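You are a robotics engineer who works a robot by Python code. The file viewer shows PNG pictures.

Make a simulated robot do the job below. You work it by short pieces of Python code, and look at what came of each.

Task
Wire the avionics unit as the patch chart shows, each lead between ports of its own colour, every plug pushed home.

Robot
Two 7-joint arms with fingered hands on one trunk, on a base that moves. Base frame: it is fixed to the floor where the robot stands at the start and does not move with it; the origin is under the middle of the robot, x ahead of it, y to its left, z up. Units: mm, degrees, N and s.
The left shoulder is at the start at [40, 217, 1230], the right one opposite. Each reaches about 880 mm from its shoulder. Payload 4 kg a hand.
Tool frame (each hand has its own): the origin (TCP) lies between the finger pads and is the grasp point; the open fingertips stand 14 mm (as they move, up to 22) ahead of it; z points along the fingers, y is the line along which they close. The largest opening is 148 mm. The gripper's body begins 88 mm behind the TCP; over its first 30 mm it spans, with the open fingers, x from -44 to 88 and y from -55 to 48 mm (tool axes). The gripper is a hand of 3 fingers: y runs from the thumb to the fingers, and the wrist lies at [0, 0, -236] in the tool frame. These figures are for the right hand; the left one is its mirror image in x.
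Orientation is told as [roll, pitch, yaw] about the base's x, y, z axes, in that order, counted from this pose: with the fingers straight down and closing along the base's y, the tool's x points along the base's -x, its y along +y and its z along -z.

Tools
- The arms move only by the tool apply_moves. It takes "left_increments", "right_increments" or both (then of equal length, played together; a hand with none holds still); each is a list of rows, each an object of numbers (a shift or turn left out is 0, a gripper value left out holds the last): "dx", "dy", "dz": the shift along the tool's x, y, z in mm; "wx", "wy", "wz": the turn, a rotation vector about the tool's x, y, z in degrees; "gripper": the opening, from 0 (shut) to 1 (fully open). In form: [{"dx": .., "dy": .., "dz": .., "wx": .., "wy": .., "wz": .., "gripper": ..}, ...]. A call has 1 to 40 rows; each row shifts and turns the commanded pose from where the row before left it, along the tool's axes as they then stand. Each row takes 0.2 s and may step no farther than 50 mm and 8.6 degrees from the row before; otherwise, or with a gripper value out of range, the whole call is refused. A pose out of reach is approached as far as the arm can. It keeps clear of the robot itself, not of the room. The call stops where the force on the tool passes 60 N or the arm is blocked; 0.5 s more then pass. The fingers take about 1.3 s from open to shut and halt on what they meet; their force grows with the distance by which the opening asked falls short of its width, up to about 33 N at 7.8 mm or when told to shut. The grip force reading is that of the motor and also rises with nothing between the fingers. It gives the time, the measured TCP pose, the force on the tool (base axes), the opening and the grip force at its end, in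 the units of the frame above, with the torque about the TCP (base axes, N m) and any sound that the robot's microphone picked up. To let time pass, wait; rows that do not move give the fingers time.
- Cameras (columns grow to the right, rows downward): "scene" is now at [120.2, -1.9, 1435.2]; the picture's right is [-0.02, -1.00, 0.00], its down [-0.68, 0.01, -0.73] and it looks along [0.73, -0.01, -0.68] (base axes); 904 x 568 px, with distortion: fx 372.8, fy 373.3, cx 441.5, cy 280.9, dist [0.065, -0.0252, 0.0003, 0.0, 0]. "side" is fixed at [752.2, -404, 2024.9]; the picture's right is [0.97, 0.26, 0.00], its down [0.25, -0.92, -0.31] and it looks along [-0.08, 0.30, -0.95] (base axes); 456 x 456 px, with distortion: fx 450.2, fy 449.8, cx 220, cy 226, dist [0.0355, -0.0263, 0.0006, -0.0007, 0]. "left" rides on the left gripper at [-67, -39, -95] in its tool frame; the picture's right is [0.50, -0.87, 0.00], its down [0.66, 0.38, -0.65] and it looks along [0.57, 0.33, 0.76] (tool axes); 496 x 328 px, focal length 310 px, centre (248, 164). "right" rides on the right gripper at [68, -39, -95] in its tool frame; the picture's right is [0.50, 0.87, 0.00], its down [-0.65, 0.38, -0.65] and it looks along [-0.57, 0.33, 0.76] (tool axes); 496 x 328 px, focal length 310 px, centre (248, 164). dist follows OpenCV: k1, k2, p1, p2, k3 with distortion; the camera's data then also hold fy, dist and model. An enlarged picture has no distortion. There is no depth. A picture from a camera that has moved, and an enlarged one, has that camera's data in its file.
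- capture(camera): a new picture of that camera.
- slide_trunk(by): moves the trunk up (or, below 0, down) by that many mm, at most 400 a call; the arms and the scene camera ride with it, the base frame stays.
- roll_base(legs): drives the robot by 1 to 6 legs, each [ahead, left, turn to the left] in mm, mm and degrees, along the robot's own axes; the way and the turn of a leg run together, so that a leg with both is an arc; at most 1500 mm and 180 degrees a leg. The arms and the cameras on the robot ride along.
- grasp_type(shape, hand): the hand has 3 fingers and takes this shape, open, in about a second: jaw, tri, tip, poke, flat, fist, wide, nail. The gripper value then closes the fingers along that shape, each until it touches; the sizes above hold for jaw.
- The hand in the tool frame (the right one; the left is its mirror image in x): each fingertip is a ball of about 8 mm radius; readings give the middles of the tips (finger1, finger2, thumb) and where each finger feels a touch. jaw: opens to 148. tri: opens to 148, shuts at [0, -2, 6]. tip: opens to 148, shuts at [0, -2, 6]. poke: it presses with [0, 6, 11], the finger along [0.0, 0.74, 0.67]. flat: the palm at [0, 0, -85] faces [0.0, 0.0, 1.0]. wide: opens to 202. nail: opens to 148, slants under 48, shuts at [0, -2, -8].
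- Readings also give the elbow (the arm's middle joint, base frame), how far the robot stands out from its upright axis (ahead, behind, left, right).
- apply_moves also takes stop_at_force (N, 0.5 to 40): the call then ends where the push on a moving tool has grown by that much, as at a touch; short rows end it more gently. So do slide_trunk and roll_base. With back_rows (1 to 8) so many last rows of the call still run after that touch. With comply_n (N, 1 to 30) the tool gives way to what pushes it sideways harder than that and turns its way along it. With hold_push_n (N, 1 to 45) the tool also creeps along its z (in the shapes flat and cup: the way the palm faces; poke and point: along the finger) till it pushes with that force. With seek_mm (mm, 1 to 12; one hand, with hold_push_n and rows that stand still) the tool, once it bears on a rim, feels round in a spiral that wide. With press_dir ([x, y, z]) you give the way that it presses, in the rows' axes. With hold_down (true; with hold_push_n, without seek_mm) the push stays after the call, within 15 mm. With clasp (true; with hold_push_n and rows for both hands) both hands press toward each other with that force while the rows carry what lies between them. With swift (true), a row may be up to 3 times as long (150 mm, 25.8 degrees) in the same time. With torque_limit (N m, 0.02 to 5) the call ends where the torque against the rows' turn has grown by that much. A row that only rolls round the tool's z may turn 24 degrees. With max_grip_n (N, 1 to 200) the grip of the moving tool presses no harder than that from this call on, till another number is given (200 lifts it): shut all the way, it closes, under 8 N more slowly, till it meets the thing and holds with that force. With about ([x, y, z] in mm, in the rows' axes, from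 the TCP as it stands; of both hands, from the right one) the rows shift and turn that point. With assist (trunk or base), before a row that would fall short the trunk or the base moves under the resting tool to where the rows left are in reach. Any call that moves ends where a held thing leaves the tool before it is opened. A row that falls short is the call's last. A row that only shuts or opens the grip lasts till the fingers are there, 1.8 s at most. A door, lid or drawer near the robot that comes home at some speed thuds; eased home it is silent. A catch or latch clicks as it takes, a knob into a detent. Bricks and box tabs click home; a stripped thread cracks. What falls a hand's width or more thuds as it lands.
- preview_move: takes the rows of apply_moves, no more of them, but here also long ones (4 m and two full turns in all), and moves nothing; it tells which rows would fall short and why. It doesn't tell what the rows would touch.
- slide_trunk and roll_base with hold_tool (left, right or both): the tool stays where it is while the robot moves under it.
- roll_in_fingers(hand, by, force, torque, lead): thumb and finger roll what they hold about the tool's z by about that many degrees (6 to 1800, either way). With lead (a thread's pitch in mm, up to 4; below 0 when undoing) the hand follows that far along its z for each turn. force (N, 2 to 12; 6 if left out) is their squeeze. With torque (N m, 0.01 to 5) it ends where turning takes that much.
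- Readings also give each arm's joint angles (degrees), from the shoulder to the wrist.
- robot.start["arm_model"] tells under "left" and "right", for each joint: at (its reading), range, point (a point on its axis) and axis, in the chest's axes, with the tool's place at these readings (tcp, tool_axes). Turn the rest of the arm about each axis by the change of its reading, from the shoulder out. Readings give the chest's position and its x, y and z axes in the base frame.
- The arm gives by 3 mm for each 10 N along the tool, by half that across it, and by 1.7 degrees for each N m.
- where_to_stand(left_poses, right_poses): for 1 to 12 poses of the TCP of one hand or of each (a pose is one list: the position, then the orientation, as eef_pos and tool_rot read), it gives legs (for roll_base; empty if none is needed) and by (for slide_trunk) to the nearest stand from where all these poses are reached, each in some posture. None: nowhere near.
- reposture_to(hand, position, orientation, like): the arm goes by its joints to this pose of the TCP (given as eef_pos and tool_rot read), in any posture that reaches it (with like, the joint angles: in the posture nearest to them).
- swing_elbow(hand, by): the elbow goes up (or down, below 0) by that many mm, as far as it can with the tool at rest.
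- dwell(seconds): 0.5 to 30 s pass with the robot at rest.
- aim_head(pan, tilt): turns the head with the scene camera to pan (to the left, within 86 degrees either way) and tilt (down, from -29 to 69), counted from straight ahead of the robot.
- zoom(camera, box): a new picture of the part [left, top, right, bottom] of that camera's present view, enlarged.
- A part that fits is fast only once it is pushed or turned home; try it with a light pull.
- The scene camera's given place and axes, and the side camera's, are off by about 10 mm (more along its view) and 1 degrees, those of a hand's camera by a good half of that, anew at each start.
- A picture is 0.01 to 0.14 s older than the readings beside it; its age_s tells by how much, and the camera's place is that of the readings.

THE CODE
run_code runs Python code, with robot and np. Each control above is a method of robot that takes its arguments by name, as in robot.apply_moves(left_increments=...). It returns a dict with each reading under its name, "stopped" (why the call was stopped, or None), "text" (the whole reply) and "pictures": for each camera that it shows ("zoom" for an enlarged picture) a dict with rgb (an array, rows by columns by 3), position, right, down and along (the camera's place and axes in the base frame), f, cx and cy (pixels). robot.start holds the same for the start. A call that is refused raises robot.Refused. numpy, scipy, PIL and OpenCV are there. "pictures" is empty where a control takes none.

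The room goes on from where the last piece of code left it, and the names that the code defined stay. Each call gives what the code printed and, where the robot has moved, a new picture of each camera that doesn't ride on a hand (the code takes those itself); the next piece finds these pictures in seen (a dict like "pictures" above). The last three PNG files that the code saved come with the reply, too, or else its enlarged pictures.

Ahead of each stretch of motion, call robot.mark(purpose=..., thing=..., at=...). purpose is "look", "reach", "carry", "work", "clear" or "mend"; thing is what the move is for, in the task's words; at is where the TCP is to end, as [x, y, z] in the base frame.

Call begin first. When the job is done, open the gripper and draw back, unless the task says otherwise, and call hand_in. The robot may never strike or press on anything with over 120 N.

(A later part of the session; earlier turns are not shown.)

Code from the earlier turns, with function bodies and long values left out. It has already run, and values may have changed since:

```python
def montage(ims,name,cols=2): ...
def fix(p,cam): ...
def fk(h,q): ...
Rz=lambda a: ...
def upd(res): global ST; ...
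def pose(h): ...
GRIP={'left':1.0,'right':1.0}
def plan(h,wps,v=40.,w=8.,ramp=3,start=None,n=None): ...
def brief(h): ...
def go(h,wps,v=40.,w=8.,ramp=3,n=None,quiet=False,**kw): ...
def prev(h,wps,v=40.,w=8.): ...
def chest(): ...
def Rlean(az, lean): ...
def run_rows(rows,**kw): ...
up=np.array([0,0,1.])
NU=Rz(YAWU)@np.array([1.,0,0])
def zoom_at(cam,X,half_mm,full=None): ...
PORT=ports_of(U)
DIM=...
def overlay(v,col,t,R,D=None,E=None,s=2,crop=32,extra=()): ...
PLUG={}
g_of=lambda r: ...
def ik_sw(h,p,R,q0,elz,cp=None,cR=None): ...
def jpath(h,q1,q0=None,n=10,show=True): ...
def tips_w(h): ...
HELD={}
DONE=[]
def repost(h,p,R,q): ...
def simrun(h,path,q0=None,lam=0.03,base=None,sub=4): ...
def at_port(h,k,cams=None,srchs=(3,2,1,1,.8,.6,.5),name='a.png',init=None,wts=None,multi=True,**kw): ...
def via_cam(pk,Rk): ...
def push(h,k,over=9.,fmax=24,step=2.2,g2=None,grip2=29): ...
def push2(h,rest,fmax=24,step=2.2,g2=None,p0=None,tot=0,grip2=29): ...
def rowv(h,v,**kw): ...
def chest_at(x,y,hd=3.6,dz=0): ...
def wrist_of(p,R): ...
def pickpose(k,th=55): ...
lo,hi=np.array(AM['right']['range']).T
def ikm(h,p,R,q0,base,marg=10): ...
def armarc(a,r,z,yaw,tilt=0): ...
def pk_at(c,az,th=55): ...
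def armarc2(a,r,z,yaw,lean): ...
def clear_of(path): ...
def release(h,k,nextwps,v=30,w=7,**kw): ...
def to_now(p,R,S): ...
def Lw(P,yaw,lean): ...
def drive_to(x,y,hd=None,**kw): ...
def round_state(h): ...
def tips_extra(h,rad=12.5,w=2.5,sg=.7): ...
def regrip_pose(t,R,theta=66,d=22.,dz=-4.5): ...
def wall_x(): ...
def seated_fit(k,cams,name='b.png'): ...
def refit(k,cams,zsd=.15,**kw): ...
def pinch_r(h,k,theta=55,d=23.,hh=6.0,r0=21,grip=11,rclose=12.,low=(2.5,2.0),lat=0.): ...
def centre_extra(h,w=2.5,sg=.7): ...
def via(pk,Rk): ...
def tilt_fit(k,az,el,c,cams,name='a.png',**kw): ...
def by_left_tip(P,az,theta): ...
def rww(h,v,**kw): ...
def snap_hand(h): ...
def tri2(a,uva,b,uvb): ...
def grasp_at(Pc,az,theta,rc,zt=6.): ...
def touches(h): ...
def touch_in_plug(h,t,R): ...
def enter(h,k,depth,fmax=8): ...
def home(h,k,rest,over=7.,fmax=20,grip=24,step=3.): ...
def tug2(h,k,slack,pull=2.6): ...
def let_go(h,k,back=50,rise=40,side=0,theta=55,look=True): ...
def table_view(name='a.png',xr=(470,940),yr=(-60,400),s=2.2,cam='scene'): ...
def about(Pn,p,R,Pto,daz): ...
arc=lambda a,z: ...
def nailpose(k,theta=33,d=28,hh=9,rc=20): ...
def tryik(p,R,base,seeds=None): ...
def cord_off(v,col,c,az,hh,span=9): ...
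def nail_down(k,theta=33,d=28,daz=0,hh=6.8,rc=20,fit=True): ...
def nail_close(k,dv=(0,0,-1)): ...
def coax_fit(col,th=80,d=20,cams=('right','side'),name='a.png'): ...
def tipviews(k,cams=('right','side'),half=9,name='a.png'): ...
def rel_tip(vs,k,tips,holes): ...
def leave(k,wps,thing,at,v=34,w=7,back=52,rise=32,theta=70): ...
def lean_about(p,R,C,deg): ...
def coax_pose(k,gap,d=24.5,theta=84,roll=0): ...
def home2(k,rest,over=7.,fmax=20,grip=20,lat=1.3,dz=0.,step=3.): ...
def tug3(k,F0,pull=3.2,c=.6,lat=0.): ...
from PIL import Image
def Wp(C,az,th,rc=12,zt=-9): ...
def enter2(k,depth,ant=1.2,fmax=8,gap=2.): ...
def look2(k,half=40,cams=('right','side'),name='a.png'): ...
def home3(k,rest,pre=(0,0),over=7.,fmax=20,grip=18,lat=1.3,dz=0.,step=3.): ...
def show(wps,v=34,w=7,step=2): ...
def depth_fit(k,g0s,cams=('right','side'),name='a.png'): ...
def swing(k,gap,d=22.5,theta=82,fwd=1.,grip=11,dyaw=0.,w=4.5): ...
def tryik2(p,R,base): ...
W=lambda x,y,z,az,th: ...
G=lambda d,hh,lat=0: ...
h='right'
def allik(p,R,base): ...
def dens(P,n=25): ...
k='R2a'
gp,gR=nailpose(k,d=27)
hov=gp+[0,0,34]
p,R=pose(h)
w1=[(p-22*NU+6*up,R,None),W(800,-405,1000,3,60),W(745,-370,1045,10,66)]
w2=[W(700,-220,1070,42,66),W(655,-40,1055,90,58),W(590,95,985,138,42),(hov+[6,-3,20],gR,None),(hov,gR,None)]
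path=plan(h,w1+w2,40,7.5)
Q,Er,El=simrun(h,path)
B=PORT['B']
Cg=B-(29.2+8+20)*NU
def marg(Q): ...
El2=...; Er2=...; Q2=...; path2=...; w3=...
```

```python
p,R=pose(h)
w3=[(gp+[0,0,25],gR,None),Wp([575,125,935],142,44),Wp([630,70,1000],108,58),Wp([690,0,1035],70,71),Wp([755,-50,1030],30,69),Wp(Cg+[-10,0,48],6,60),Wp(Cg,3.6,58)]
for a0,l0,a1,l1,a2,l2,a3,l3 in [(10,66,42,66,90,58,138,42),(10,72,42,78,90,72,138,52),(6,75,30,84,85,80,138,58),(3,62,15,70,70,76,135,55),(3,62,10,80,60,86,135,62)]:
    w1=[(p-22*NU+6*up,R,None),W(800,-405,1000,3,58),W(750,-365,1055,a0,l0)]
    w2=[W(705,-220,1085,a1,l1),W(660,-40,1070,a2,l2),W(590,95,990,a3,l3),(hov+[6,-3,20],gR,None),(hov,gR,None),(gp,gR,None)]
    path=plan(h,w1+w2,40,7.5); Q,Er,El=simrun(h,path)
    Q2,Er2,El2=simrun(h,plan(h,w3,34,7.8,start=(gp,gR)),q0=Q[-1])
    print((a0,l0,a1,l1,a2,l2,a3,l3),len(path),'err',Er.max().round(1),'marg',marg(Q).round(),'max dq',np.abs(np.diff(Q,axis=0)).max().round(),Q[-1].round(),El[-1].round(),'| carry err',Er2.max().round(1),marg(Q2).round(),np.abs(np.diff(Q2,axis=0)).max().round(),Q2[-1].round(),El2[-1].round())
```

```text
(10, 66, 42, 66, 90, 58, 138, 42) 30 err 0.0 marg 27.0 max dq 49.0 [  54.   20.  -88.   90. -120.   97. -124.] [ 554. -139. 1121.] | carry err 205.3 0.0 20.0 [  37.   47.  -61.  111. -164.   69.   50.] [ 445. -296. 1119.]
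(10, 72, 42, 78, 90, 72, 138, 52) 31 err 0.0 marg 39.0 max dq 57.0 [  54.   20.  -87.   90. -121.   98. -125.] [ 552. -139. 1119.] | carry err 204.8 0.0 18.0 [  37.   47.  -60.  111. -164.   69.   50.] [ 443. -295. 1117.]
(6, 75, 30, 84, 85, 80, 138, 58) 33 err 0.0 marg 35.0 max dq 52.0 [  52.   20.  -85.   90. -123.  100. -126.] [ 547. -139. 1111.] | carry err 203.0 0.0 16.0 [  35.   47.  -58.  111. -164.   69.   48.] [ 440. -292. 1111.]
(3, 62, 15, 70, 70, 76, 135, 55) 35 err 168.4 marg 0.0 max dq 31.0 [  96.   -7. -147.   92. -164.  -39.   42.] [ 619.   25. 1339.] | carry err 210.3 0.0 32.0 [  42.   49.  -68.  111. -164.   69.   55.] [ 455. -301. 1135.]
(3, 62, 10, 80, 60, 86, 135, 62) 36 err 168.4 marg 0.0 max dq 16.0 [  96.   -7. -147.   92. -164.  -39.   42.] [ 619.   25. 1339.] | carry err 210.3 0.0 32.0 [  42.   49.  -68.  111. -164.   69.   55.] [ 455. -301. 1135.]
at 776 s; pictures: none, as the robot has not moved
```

```python
w1=[(p-22*NU+6*up,R,None),W(815,-405,1005,3,56),W(785,-395,1055,5,60)]
Qa,Ea,Ela=simrun(h,plan(h,w1,30,7)); print(Qa[-1].round(),Ela[-1].round())
top=gp+[22,-8,105]
for elz in (1235,1260):
    q1,e,el=ik_sw(h,top,gR,np.array([70,20,-112,95,-95,75,-118.]),elz); print(q1.round(),e.round(2),el.round())
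    Qd,Ed,Eld=simrun(h,plan(h,[(hov,gR,None),(gp,gR,None)],25,7,start=(top,gR)),q0=q1); print(' at pick',Qd[-1].round(),Eld[-1].round())
    Q2,Er2,El2=simrun(h,plan(h,w3,34,7.8,start=(gp,gR)),q0=Qd[-1]); print(' carry err',Er2.max().round(1),marg(Q2).round(),np.abs(np.diff(Q2,axis=0)).max().round(),Q2[-1].round(),El2[-1].round())
cp,cR=chest()
for s in np.linspace(0,1,9):
    q=Qa[-1]+(q1-Qa[-1])*s; a,b,P,_=fk(h,q); a=cp+cR@a; b=cR@b
    print(a.round(),'z',b[:,2].round(2),'cam',(a+b@[68,-39,-95]).round(),'wrist',(a-236*b[:,2]).round(),'elbow',(cp+cR@P[3]).round())
```

```text
[  90.   85. -121.   89.   -4.   -2.  -84.] [ 340. -413. 1312.]
[  76.   23. -101.   98.  -98.   88. -117.] 0.0 [ 603. -153. 1235.]
 at pick [  65.   19. -105.   90. -103.   80. -119.] [ 584. -131. 1170.]
 carry err 0.0 26.0 18.0 [  63.   49. -101.  104.   13.  -64.  -63.] [ 507. -299. 1205.]
[  80.   22. -108.   98.  -90.   81. -116.] 0.0 [ 611. -147. 1260.]
 at pick [  69.   18. -112.   90.  -95.   73. -118.] [ 595. -123. 1191.]
 carry err 0.0 26.0 13.0 [ 56.  49. -90. 104.  14. -63. -71.] [ 490. -302. 1180.]
[ 785. -395. 1055.] z [ 0.86  0.08 -0.5 ] cam [ 728. -468. 1136.] wrist [ 581. -413. 1173.] elbow [ 340. -413. 1312.]
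[ 811. -275. 1051.] z [ 0.78  0.36 -0.52] cam [ 784. -359. 1137.] wrist [ 627. -359. 1173.] elbow [ 388. -399. 1311.]
[ 805. -162. 1041.] z [ 0.6   0.58 -0.55] cam [ 811. -245. 1132.] wrist [ 664. -300. 1171.] elbow [ 434. -379. 1308.]
[ 774.  -64. 1028.] z [ 0.35  0.72 -0.59] cam [ 809. -134. 1123.] wrist [ 691. -235. 1168.] elbow [ 476. -352. 1303.]
[ 728.   13. 1012.] z [ 0.08  0.76 -0.65] cam [ 783.  -34. 1111.] wrist [ 708. -167. 1164.] elbow [ 515. -319. 1296.]
[675.  68. 997.] z [-0.17  0.7  -0.7 ] cam [ 742.   49. 1098.] wrist [ 714.  -97. 1161.] elbow [ 548. -282. 1288.]
[624. 104. 982.] z [-0.36  0.55 -0.75] cam [ 691.  116. 1085.] wrist [ 710.  -27. 1159.] elbow [ 575. -240. 1279.]
[581. 127. 971.] z [-0.49  0.36 -0.8 ] cam [ 637.  166. 1073.] wrist [ 695.   42. 1159.] elbow [ 596. -195. 1269.]
[547. 143. 962.] z [-0.52  0.15 -0.84] cam [ 585.  203. 1063.] wrist [ 671.  107. 1160.] elbow [ 611. -147. 1260.]
at 776 s; pictures: none, as the robot has not moved
```

```python
DONE.append('RAD')
w1=[W(822,-406,1003,3,56),W(770,-385,1085,8,58)]
Qa,Ea,Ela=simrun(h,plan(h,[(p-22*NU+6*up,R,None)]+w1,30,7)); print(Qa.round())
r=prev(h,[(p-22*NU+6*up,R,None)]+w1,30,7)
if 'every row is in reach' in r:
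    release(h,'RAD',w1,v=30,w=7)
    seated_fit('RAD',('side',));
    top=gp+[22,-8,125]
    q1,e,el=ik_sw(h,top,gR,np.array([80,22,-108,98,-90,81,-116.]),1272); print(q1.round(),e.round(2),el.round())
    jpath(h,q1,n=8);
```

```text
[[  67.   63. -104.   53.   -5.   13.  -84.]
 [  68.   66. -104.   59.   -5.   10.  -84.]
 [  70.   71. -106.   67.   -4.    5.  -83.]
 [  75.   75. -110.   75.   -4.    1.  -81.]
 [  86.   78. -121.   81.   -4.   -1.  -80.]
 [ 104.   81. -137.   87.   -3.   -1.  -81.]
 [ -43.   94.    6.  118.   37.   16. -136.]
 [ -39.   98.    7.   93.    1.    0.  -86.]
 [ -33.   98.    1.   94.    1.    1.  -86.]]
9 rows: every row is in reach
right fingertips at the last pose, as now bent (base frame): [[773.0, -397.0, 1081.0], [769.0, -372.0, 1080.0], [773.0, -384.0, 1090.0]]
right t 783.7 pos [ 767.  -386.3 1084.2] rpy [-57.7   0.   98. ] F [-0.8 -0.7  0. ] M [0.   0.   0.01] open 33.0 gf 0.1
   q [ -16.   81.    5.   94. -102.   25.  -11.] elbow [ 296. -418. 1268.] tips [[21.7, 11.4, 5.9], [-20.6, 11.6, 4.9], [0.0, -23.7, 5.6]] {}
RAD front of the body off the face by 0.0
[  82.   22. -107.  100.  -90.   83. -116.] 0.0 [ 609. -149. 1272.]
0.0 tcp [ 763. -385. 1087.] z [ 0.84  0.12 -0.53] thumb [0.52 0.07 0.85] wrist [ 565. -413. 1212.] elbow [ 291. -415. 1269.]
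0.1 tcp [ 747. -321. 1014.] z [ 0.75  0.26 -0.61] thumb [0.59 0.14 0.79] wrist [ 570. -382. 1157.] elbow [ 299. -403. 1220.]
0.2 tcp [ 739. -221.  963.] z [ 0.62  0.45 -0.64] thumb [0.59 0.27 0.76] wrist [ 592. -328. 1114.] elbow [ 326. -382. 1177.]
0.4 tcp [ 727. -104.  941.] z [ 0.44  0.64 -0.63] thumb [0.49 0.42 0.76] wrist [ 623. -255. 1090.] elbow [ 368. -354. 1147.]
0.5 tcp [702.   9. 943.] z [ 0.21  0.76 -0.61] thumb [0.27 0.56 0.79] wrist [ 653. -171. 1088.] elbow [ 421. -320. 1133.]
0.6 tcp [662. 100. 957.] z [-0.05  0.78 -0.62] thumb [-0.03  0.62  0.79] wrist [ 675.  -85. 1103.] elbow [ 479. -280. 1140.]
0.8 tcp [613. 155. 970.] z [-0.3   0.68 -0.67] thumb [-0.36  0.57  0.74] wrist [ 683.   -5. 1128.] elbow [ 533. -238. 1167.]
0.9 tcp [570. 168. 977.] z [-0.46  0.46 -0.76] thumb [-0.63  0.43  0.64] wrist [ 680.   60. 1156.] elbow [ 578. -194. 1212.]
1.0 tcp [547. 143. 982.] z [-0.52  0.15 -0.84] thumb [-0.8   0.24  0.54] wrist [ 671.  107. 1180.] elbow [ 609. -149. 1272.]
at 784 s; pictures: scene, side, b.png
```

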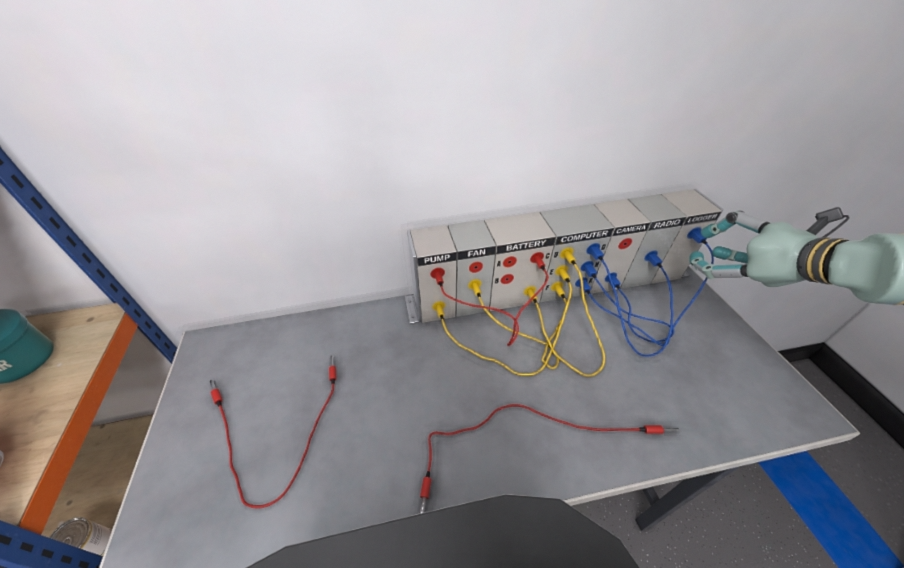

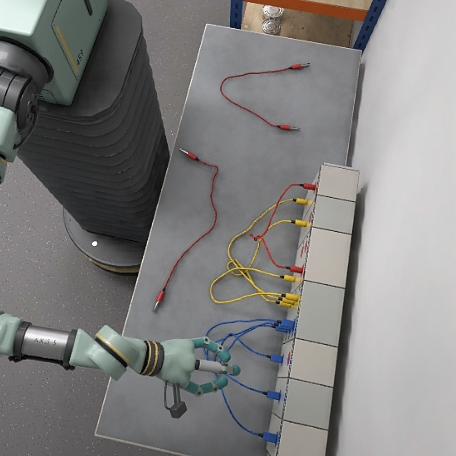

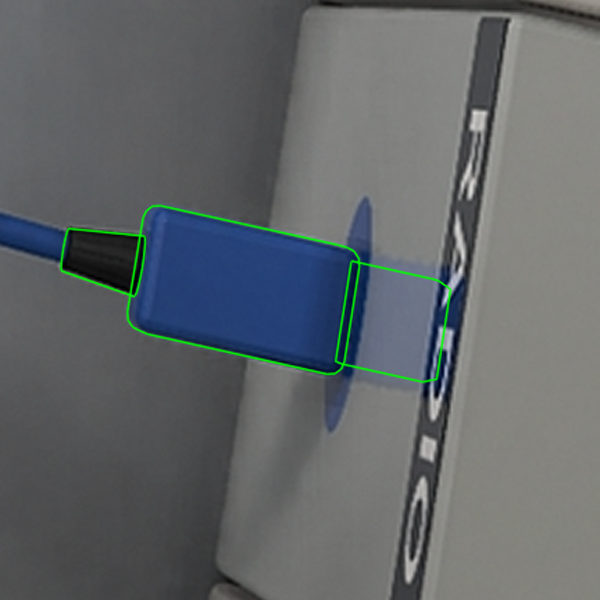

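```python
wm=[W(715,-240,1085,40,64),(np.array([660,-70,1062.]),Rlean(84,57),g_of(27))]
Qa,Ea,Ela=simrun(h,plan(h,wm,40,7.5)); print(Qa[-1].round(),Ela[-1].round(),Ea.max().round(1))
hv=gp+[6,-2,52]
q1,e,el=ik_sw(h,hv,gR,np.array([76,20,-112,95,-90,76,-117.]),1238); print(q1.round(),e.round(2),el.round())
jpath(h,q1,q0=Qa[-1],n=6);
r=prev(h,wm,40,7.5)
if 'every row is in reach' in r:
    robot.mark(purpose='reach',thing='left plug of the near red lead',at=hv.round().tolist())
    upd(robot.grasp_type(shape='nail',hand=h)); GRIP[h]=1.0
    go(h,wm,v=40,w=7.5)
    jpath(h,q1,n=6);
```

```text
[ 25.  62. -27. 102. -87.  80. -88.] [ 378. -364. 1172.] 0.0
[  77.   19. -114.   95.  -89.   73. -116.] 0.0 [ 607. -129. 1238.]
0.0 tcp [ 660.  -70. 1062.] z [ 0.09  0.83 -0.54] thumb [0.06 0.54 0.84] wrist [ 639. -267. 1190.] elbow [ 378. -364. 1172.]
0.2 tcp [ 647.    5. 1032.] z [-0.07  0.85 -0.52] thumb [-0.06  0.52  0.85] wrist [ 663. -195. 1155.] elbow [ 420. -333. 1151.]
0.3 tcp [ 623.   76. 1009.] z [-0.23  0.82 -0.53] thumb [-0.2   0.49  0.85] wrist [ 677. -117. 1133.] elbow [ 464. -297. 1144.]
0.5 tcp [591. 132. 988.] z [-0.38  0.73 -0.57] thumb [-0.35  0.45  0.82] wrist [ 681.  -40. 1122.] elbow [ 508. -257. 1150.]
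0.7 tcp [559. 166. 964.] z [-0.49  0.58 -0.64] thumb [-0.52  0.4   0.76] wrist [ 675.   28. 1116.] elbow [ 548. -215. 1169.]
0.8 tcp [535. 172. 936.] z [-0.55  0.39 -0.74] thumb [-0.67  0.33  0.66] wrist [ 664.   80. 1111.] elbow [ 582. -172. 1199.]
1.0 tcp [531. 149. 909.] z [-0.52  0.15 -0.84] thumb [-0.8   0.24  0.54] wrist [ 655.  113. 1107.] elbow [ 607. -129. 1238.]
13 rows: every row is in reach
right fingertips at the last pose, as now bent (base frame): [[681.0, -73.0, 1050.0], [640.0, -69.0, 1051.0], [662.0, -51.0, 1081.0]]
right t 788.0 pos [ 659.8  -68.9 1063.4] rpy [-57.    0.  174.1] F [-0.3  0.1  0.3] M [ 0.03 -0.02  0.03] open 52.6 gf 0.0
   q [ 25.  63. -27. 104. -86.  78. -88.] elbow [ 376. -370. 1175.] tips [[26.1, 15.3, -8.1], [-25.8, 15.1, -8.3], [0.0, -38.0, -0.6]] {}
0.0 tcp [ 655.  -69. 1065.] z [ 0.09  0.83 -0.55] thumb [0.05 0.54 0.84] wrist [ 635. -266. 1194.] elbow [ 375. -368. 1176.]
0.2 tcp [ 643.    5. 1035.] z [-0.07  0.85 -0.52] thumb [-0.06  0.51  0.86] wrist [ 658. -196. 1157.] elbow [ 417. -337. 1154.]
0.3 tcp [ 620.   75. 1011.] z [-0.23  0.82 -0.52] thumb [-0.19  0.49  0.85] wrist [ 674. -119. 1134.] elbow [ 462. -301. 1145.]
0.5 tcp [589. 131. 989.] z [-0.38  0.73 -0.56] thumb [-0.35  0.45  0.82] wrist [ 679.  -42. 1122.] elbow [ 507. -260. 1150.]
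0.7 tcp [557. 165. 965.] z [-0.5   0.59 -0.64] thumb [-0.51  0.4   0.76] wrist [ 674.   26. 1116.] elbow [ 548. -217. 1169.]
0.8 tcp [535. 171. 937.] z [-0.55  0.39 -0.74] thumb [-0.67  0.33  0.67] wrist [ 664.   79. 1111.] elbow [ 582. -174. 1199.]
1.0 tcp [533. 148. 910.] z [-0.52  0.15 -0.84] thumb [-0.8   0.24  0.54] wrist [ 656.  112. 1107.] elbow [ 608. -130. 1238.]
at 788 s; pictures: scene, side
```

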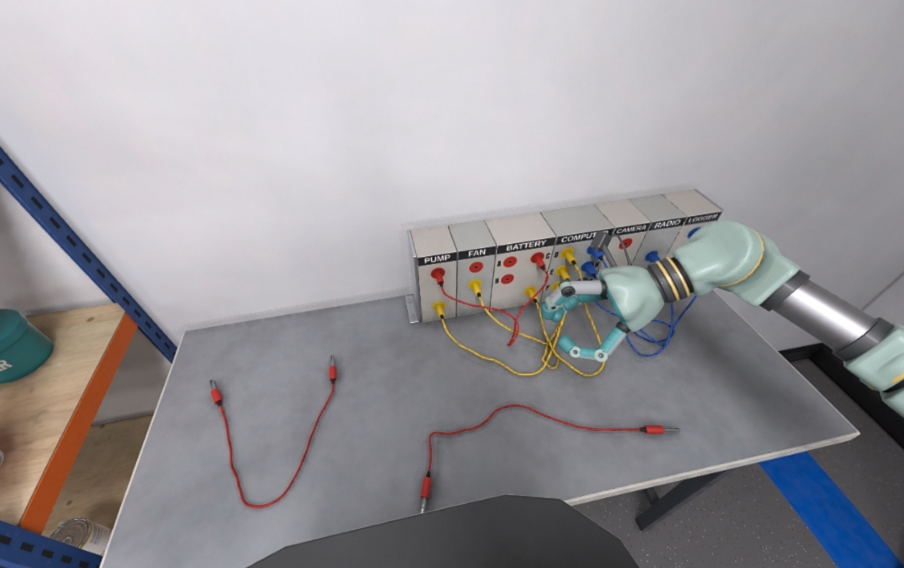

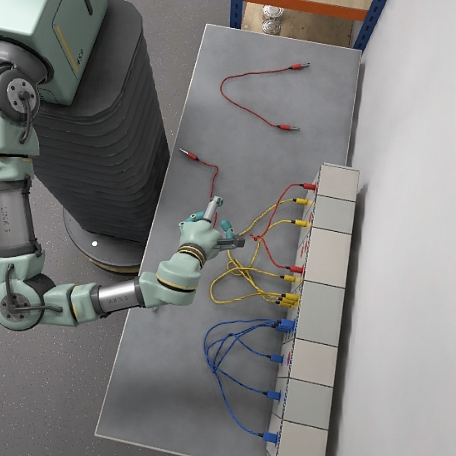

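```python
hov=gp+[0,0,36]
q1,e,el=ik_sw(h,hov,gR,q1,1230); print(q1.round(),e.round(2),el.round())
robot.mark(purpose='reach',thing='left plug of the near red lead',at=hov.round().tolist())
repost(h,hov,gR,q1)
ims=refit(k,(h,),usepin=True,zsd=.05); montage(ims,'a.png',1); print(GRIP[h],g_of(27))
```

```text
[  76.   18. -116.   94.  -89.   70. -115.] 0.0 [ 607. -124. 1230.]
right t 791.7 pos [524.1 151.8 893.8] rpy [ -33.1   -0.2 -106.3] F [0.2 0.6 0.3] M [ 0.01  0.   -0.01] open 37.8 gf 0.1
   q [  76.   18. -116.   96.  -90.   70. -114.] elbow [ 610. -128. 1227.] tips [[23.0, 13.3, -8.2], [-23.3, 13.6, -7.9], [0.6, -27.4, -8.0]] {}
fit t [512.63 154.68 856.71] az/el/roll [163.37   0.    -0.  ] n [(129, 99, 1)] rms 0.41 sd [0.05 0.04 0.05 0.01 0.01 0.09] {}
0.25675675675675685 0.25675675675675674
at 792 s; pictures: scene, side, a.png
```

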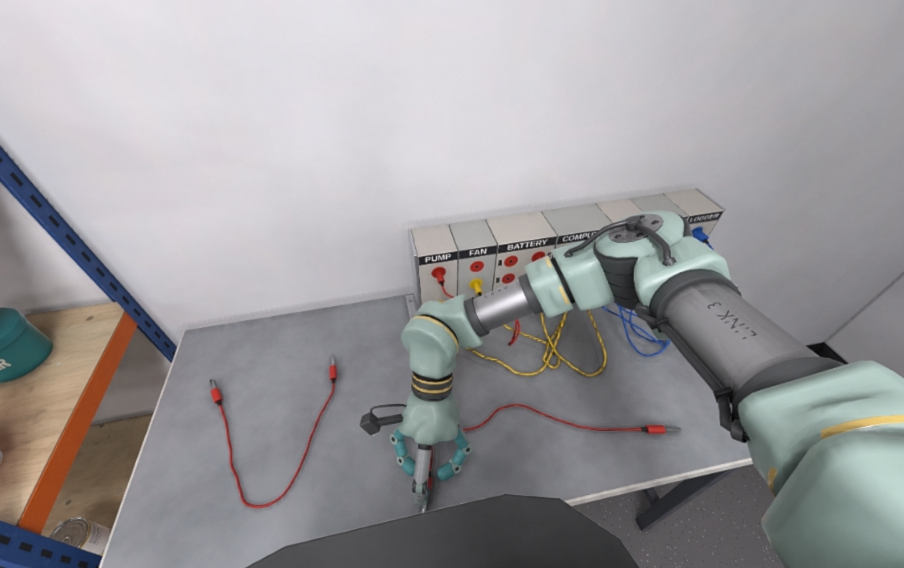

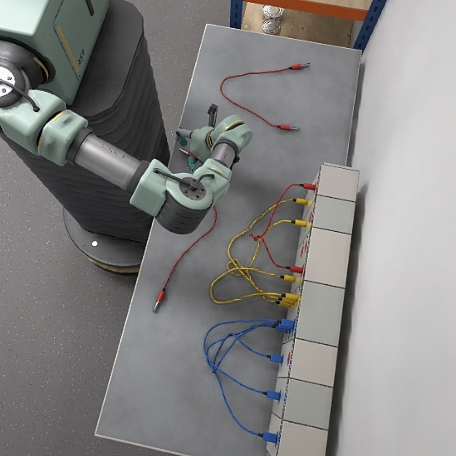

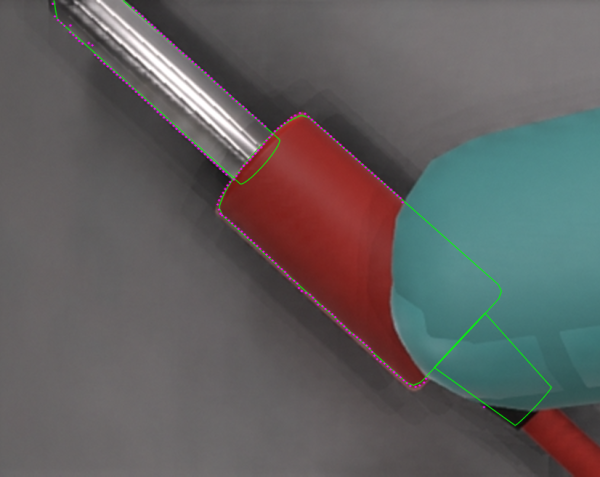

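```python
import linecache
names=sorted([n for n in linecache.cache if n.startswith('code') and n[4:].isdigit()],key=lambda n:int(n[4:]))
idx=[n for n in names if 'nail_close(' in ''.join(linecache.getlines(n))]; print(idx)
last=[n for n in idx if "'C'" in ''.join(sum([linecache.getlines('code%d'%(int(n[4:])+j)) for j in range(3)],[]))]
n0=int(idx[-2][4:]) if len(idx)>1 else 0
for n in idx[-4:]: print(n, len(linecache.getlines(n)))
hs=[n for n in names if 'home3(' in ''.join(linecache.getlines(n))]; print(hs)
```

```text
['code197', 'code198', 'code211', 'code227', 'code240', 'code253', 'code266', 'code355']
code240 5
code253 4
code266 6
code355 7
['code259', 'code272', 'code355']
at 792 s; pictures: none, as the robot has not moved
```

```python
k='R2a'
robot.mark(purpose='reach',thing='left plug of the near red lead',at=nailpose(k,d=26.5,hh=7.2)[0].round().tolist())
nail_down(k,d=26.5,fit=False,hh=7.2)
montage(refit(k,(h,),usepin=True,zsd=.05),'a.png',1); t,R=PLUG[k]; tp=(tips_w(h)-t)@R; print(tp.round(1))
```

```text
right t 794.1 pos [527.3 149.4 857.1] rpy [ -32.6    0.1 -106.6] F [1.2 0.  3.2] M [-0.05 -0.09  0.02] open 22.8 gf 0.0
   q [  72.   17. -117.   91.  -91.   68. -116.] elbow [ 604. -124. 1203.] tips [[16.8, 8.3, -8.2], [-17.2, 8.8, -8.0], [-0.7, -19.8, -8.0]] {'right_touch': [[34.8, 24.1, -7.0], [-35.1, 23.4, -7.0], None]}
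  tip [16.8, 8.3, -8.2] h 9.9 touch offset ([18.0, 15.8, 1.2], 'h', np.float64(0.4))
  tip [-17.2, 8.8, -8.0] h 9.4 touch offset ([-17.9, 14.6, 1.0], 'h', np.float64(0.6))
  tip [-0.7, -19.8, -8.0] h 24.8 touch offset None
tips in plug frame [[-27.0, -15.9, 2.9], [-27.3, 18.1, 2.4], [-3.2, 1.6, 17.8]]
fit t [512.6  150.84 856.73] az/el/roll [167.75  -0.     0.  ] n [(116, 41, 2)] rms 0.54 sd [0.07 0.05 0.05 0.01 0.01 0.11] {}
[[-27.3 -17.6   2.8]
 [-25.1  16.3   2.3]
 [ -2.3  -1.9  17.8]]
at 794 s; pictures: scene, side, a.png
```

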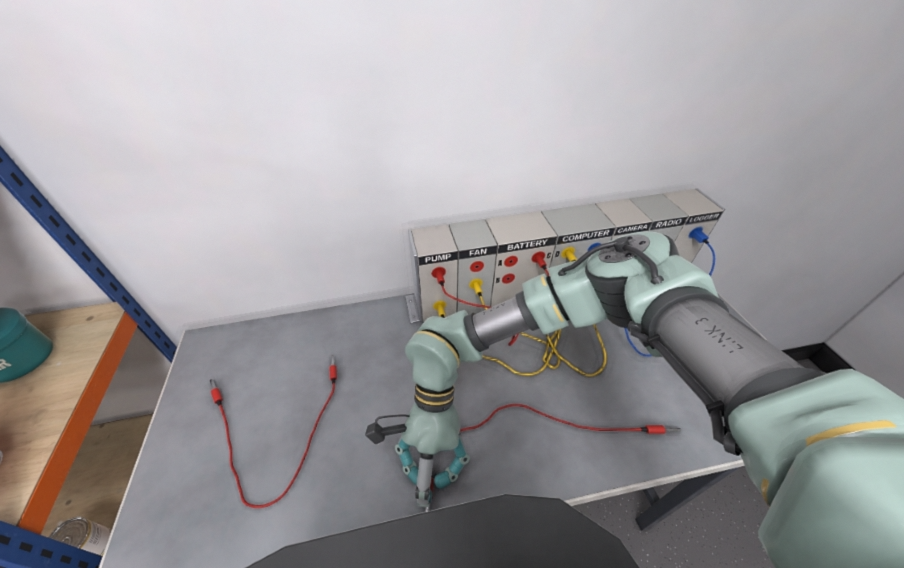

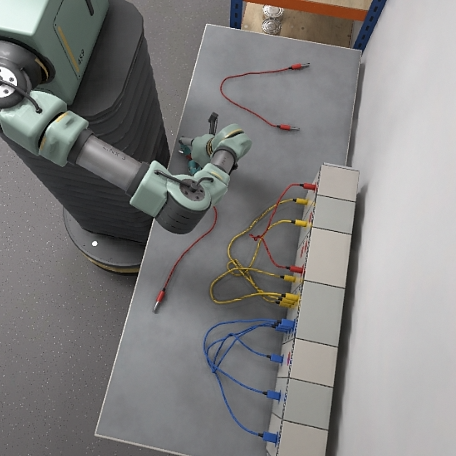

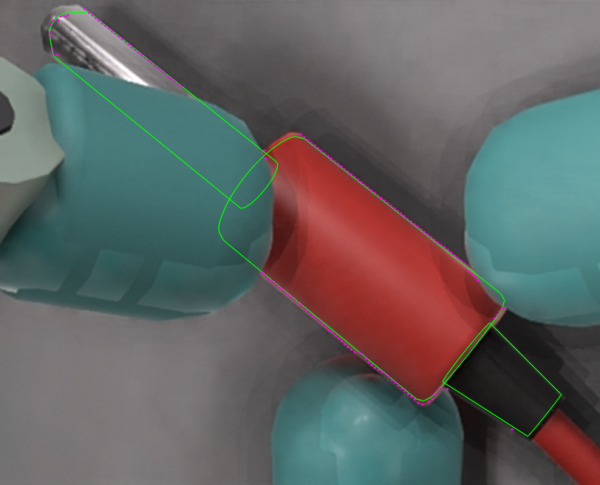

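```python
t0,R0=np.array([512.63,154.68,856.71]),Rz(163.37)
vs=[fix(zoom_at(c,t0-8*R0[:,0],36),c) for c in ('right','side','scene')]
montage([overlay(v,'r',t0,R0,s=2,crop=42) for v in vs],'a.png',2)
```

```text
at 794 s; pictures: a.png
```

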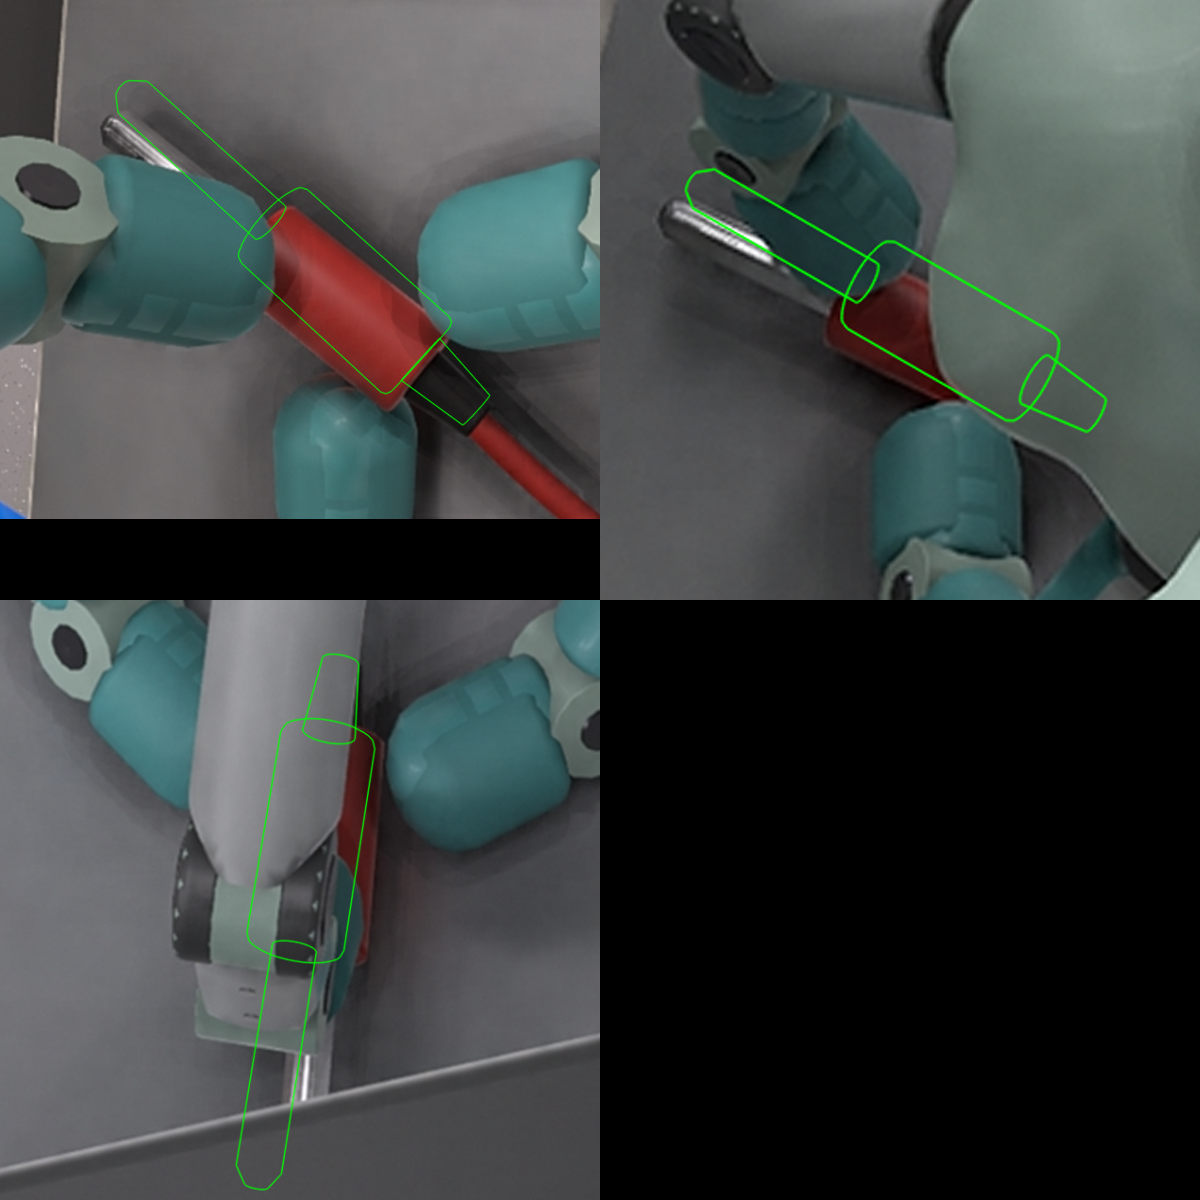

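```python
ims=refit(k,(h,'side'),usepin=True,zsd=.3); montage(ims,'a.png',2); t,R=PLUG[k]; tp=(tips_w(h)-t)@R; print(tp.round(1)); print(DIM['r'])
```

```text
fit t [512.52 151.03 856.97] az/el/roll [167.81  -0.     0.  ] n [(122, 27, 1), (24, 37, 0)] rms 0.51 sd [0.08 0.08 0.12 0.01 0.01 0.12] {}
[[-27.5 -17.4   2.6]
 [-25.2  16.5   2.1]
 [ -2.4  -1.8  17.5]]
{'L': 28.2, 'W': 13.8, 'r': 1.0, 'PL': 29.2, 'PW': 6.25, 'R1': 3.85, 'R2': 2.7, 'RL': 10.0, 'C': 2.0, 'CK': 1.5}
at 794 s; pictures: a.png
```

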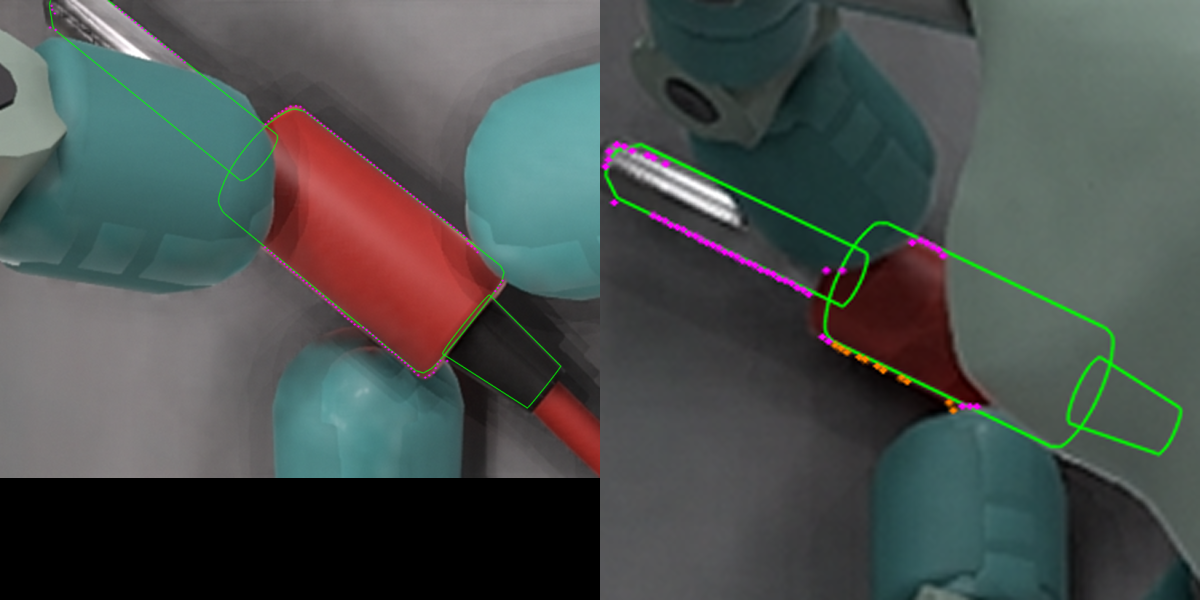

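```python
p,Rt=pose(h); tw=tips_w(h); mid=(tw[0]+tw[1])/2; Rd=Rz(3.3)
dv=(mid+Rd@(p-mid))-p+R@np.array([.5,.5,0]); wv=Rt.T@np.array([0,0,3.3])
row1=rww(h,dv,gripper=g_of(16.5),wx=float(wv[0]),wy=float(wv[1]),wz=float(wv[2]))
run_rows({h:[row1,rww(h,[0,0,-1],gripper=g_of(10)),dict(dx=0.),dict(dx=0.)]},max_grip_n=16); brief(h); touches(h); touch_in_plug(h,t,R)
p,Rt=pose(h); HELD[h]=('r',Rt.T@(t-p),Rt.T@R)
B=PORT['B']; Cg=B-(29.2+10+20)*NU
w3=[Wp([543,141,882],163,37),Wp([578,120,940],140,46),Wp([630,66,1002],108,58),Wp([690,0,1040],70,69),Wp([755,-50,1040],30,67),Wp(Cg+[-10,0,52],6,60),Wp(Cg,3.6,56)]
r=prev(h,w3,32,7.6); show(w3,32,7.6,3)
r=robot.capture(camera='right'); im=Image.fromarray(r['pictures']['right']['rgb']); im.resize((992,656),Image.LANCZOS).save('a.png')
```

```text
right t 795.5 pos [528.1 149.4 854.9] rpy [ -33.     0.  -103.5] F [1.4 0.2 4.7] M [ 0.05  0.04 -0.04] open 17.6 gf 14.5
   q [  73.   16. -117.   90.  -90.   70. -120.] elbow [ 605. -115. 1205.] tips [[13.2, 6.1, -9.8], [-13.4, 6.0, -9.7], [-0.4, -13.4, -12.1]] {'right_touch': [[5.6, 7.8, -3.1], [-7.4, 7.5, -3.3], [0.4, -7.5, -5.9]]}
  tip [13.2, 6.1, -9.8] h 10.1 touch offset ([-7.6, 1.7, 6.7], 'h', np.float64(3.6))
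  tip [-13.4, 6.0, -9.7] h 10.1 touch offset ([6.0, 1.5, 6.4], 'h', np.float64(3.9))
  tip [-0.4, -13.4, -12.1] h 22.6 touch offset ([0.8, 5.9, 6.2], 'h', np.float64(14.2))
touch in plug frame [[-23.9, -7.1, -3.7], [-23.5, 5.9, -3.4], [-12.5, -2.2, 7.0]]
27 rows: every row is in reach
right fingertips at the last pose, as now bent (base frame): [[817.0, -86.0, 950.0], [815.0, -61.0, 950.0], [825.0, -73.0, 967.0]]
[  73.   16. -117.   88.  -88.   71. -122.] 0.0 [ 603. -114. 1207.]
[  74.   26. -110.   90.  -78.   73. -120.] 0.0 [ 591. -173. 1221.]
[  72.   38. -102.   93.  -69.   69. -113.] 0.0 [ 559. -241. 1226.]
[  68.   51.  -94.   97.  -59.   59. -105.] 0.0 [ 509. -304. 1228.]
[ 61.  61. -87. 103. -47.  42. -99.] 0.0 [ 454. -349. 1228.]
[ 52.  67. -81. 110. -36.  18. -92.] 0.0 [ 414. -371. 1227.]
[ 62.  68. -96. 117. -22. -17. -79.] 0.0 [ 420. -373. 1247.]
[ 66.  62. -99. 119.   3. -49. -74.] 0.0 [ 454. -353. 1242.]
[ 64.  51. -98. 108.  18. -65. -68.] 0.0 [ 498. -308. 1213.]
[ 63.  50. -99. 104.  17. -63. -68.] 0.0
at 795 s; pictures: scene, side, a.png
```

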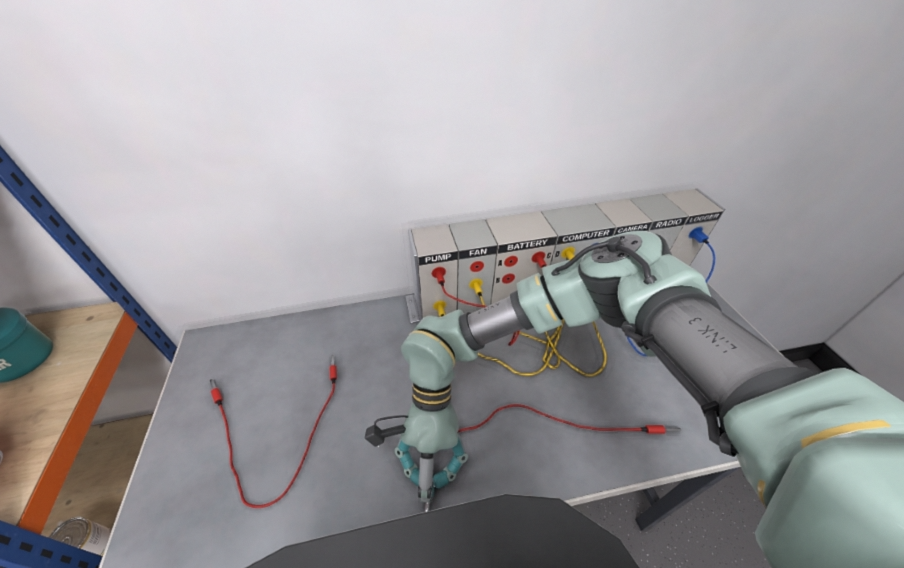

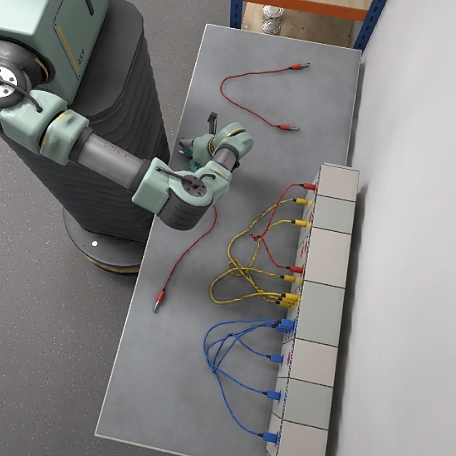

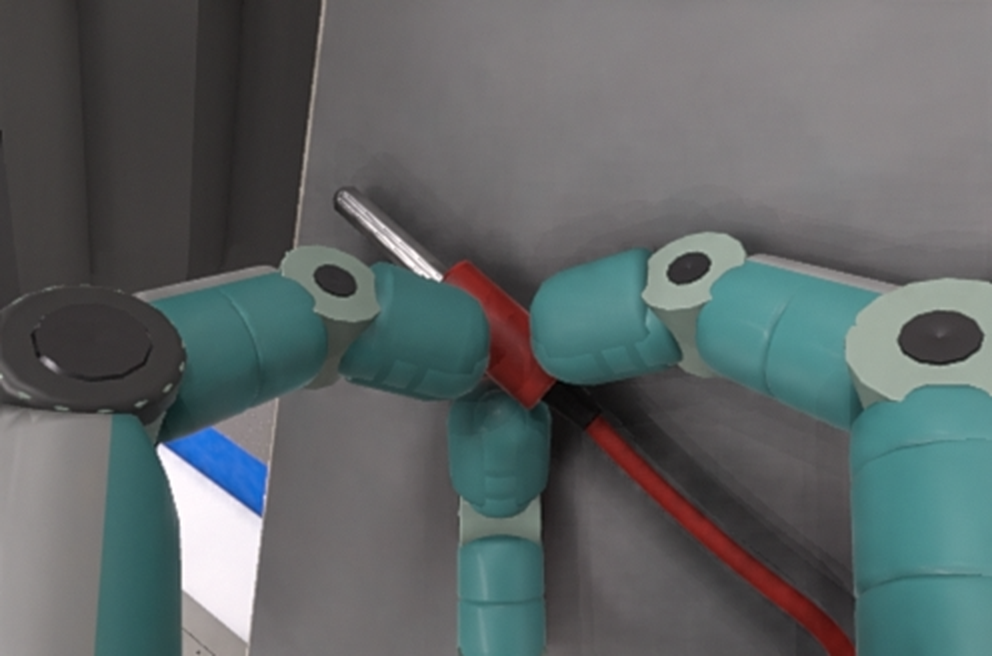

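```python
Cg=B-(29.2+12+20)*NU
w3=[Wp([543,141,882],163,37),Wp([578,120,940],140,46),Wp([630,66,1002],108,58),Wp([690,0,1040],70,69),Wp([755,-50,1040],30,67),Wp(Cg+[-8,0,58],7,60),Wp(Cg+[0,0,26],3.6,56)]
robot.mark(purpose='carry',thing='red plug to BATTERY B',at=w3[-1][0].round().tolist())
go(h,w3,v=32,w=7.6,ramp=3,max_grip_n=14); touches(h)
t,R=coax_fit('r',th=50,d=18,cams=('right','side'),name='b.png')
t,R,vs=at_port(h,'B')
```

```text
right t 801.4 pos [825.9 -72.4 974.4] rpy [-55.9   0.   93.5] F [0.4 0.4 0.5] M [-0.05  0.01  0.  ] open 9.3 gf 14.1
   q [ 64.  51. -97. 109.  21. -67. -69.] elbow [ 500. -312. 1212.] tips [[12.2, 3.6, -9.0], [-11.9, 8.1, -8.1], [0.4, -9.2, -10.7]] {'right_touch': [[7.3, 4.7, -4.2], [-5.7, 6.7, -4.6], [-0.7, -2.5, -4.7]]}
  tip [12.2, 3.6, -9.0] h 126.8 touch offset ([-4.9, 1.1, 4.8], 'h', np.float64(123.2))
  tip [-11.9, 8.1, -8.1] h 122.5 touch offset ([6.2, -1.4, 3.5], 'h', np.float64(121.7))
  tip [0.4, -9.2, -10.7] h 138.3 touch offset ([-1.1, 6.7, 6.0], 'h', np.float64(129.4))
fit t [841.61 -66.37 971.37] az/el/roll [13.3  0.1 -0.9] n [(64, 84, 22), (45, 70, 34)] scores [225, 225, 224, 226, 224]
tips in plug frame [[-28.1, -12.7, 5.0], [-25.7, 11.4, 1.1], [-20.4, -2.3, 16.7]] theta 54.5
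axis in tool [-0.171 -0.555  0.814] front in tool [-5.1 -6.5 15. ]
right [('B', 1.0), ('A', 1.0)] [-1.02 -0.35 -0.02  0.03 -0.03 -0.02]
side [('A', 0.74), ('FANr', 0.54), ('CAMr', 0.61)] [-0.01  0.   -0.    0.    0.    0.01]
fit t [841.44 -67.04 973.26] az/el/roll [13.5 -0.2 -0.9] n [(57, 83, 32), (46, 78, 34)] scores [248, 248, 249, 247, 247]
tips in plug frame [[-27.8, -12.0, 3.0], [-25.4, 12.1, -0.9], [-20.1, -1.5, 14.7]] theta 54.8
B tip (gap,left,up) [ 7.05 10.13 22.73] yaw/pitch/roll [ 9.9 -0.2 -0.9]
at 801 s; pictures: scene, side, b.png, a.png
```

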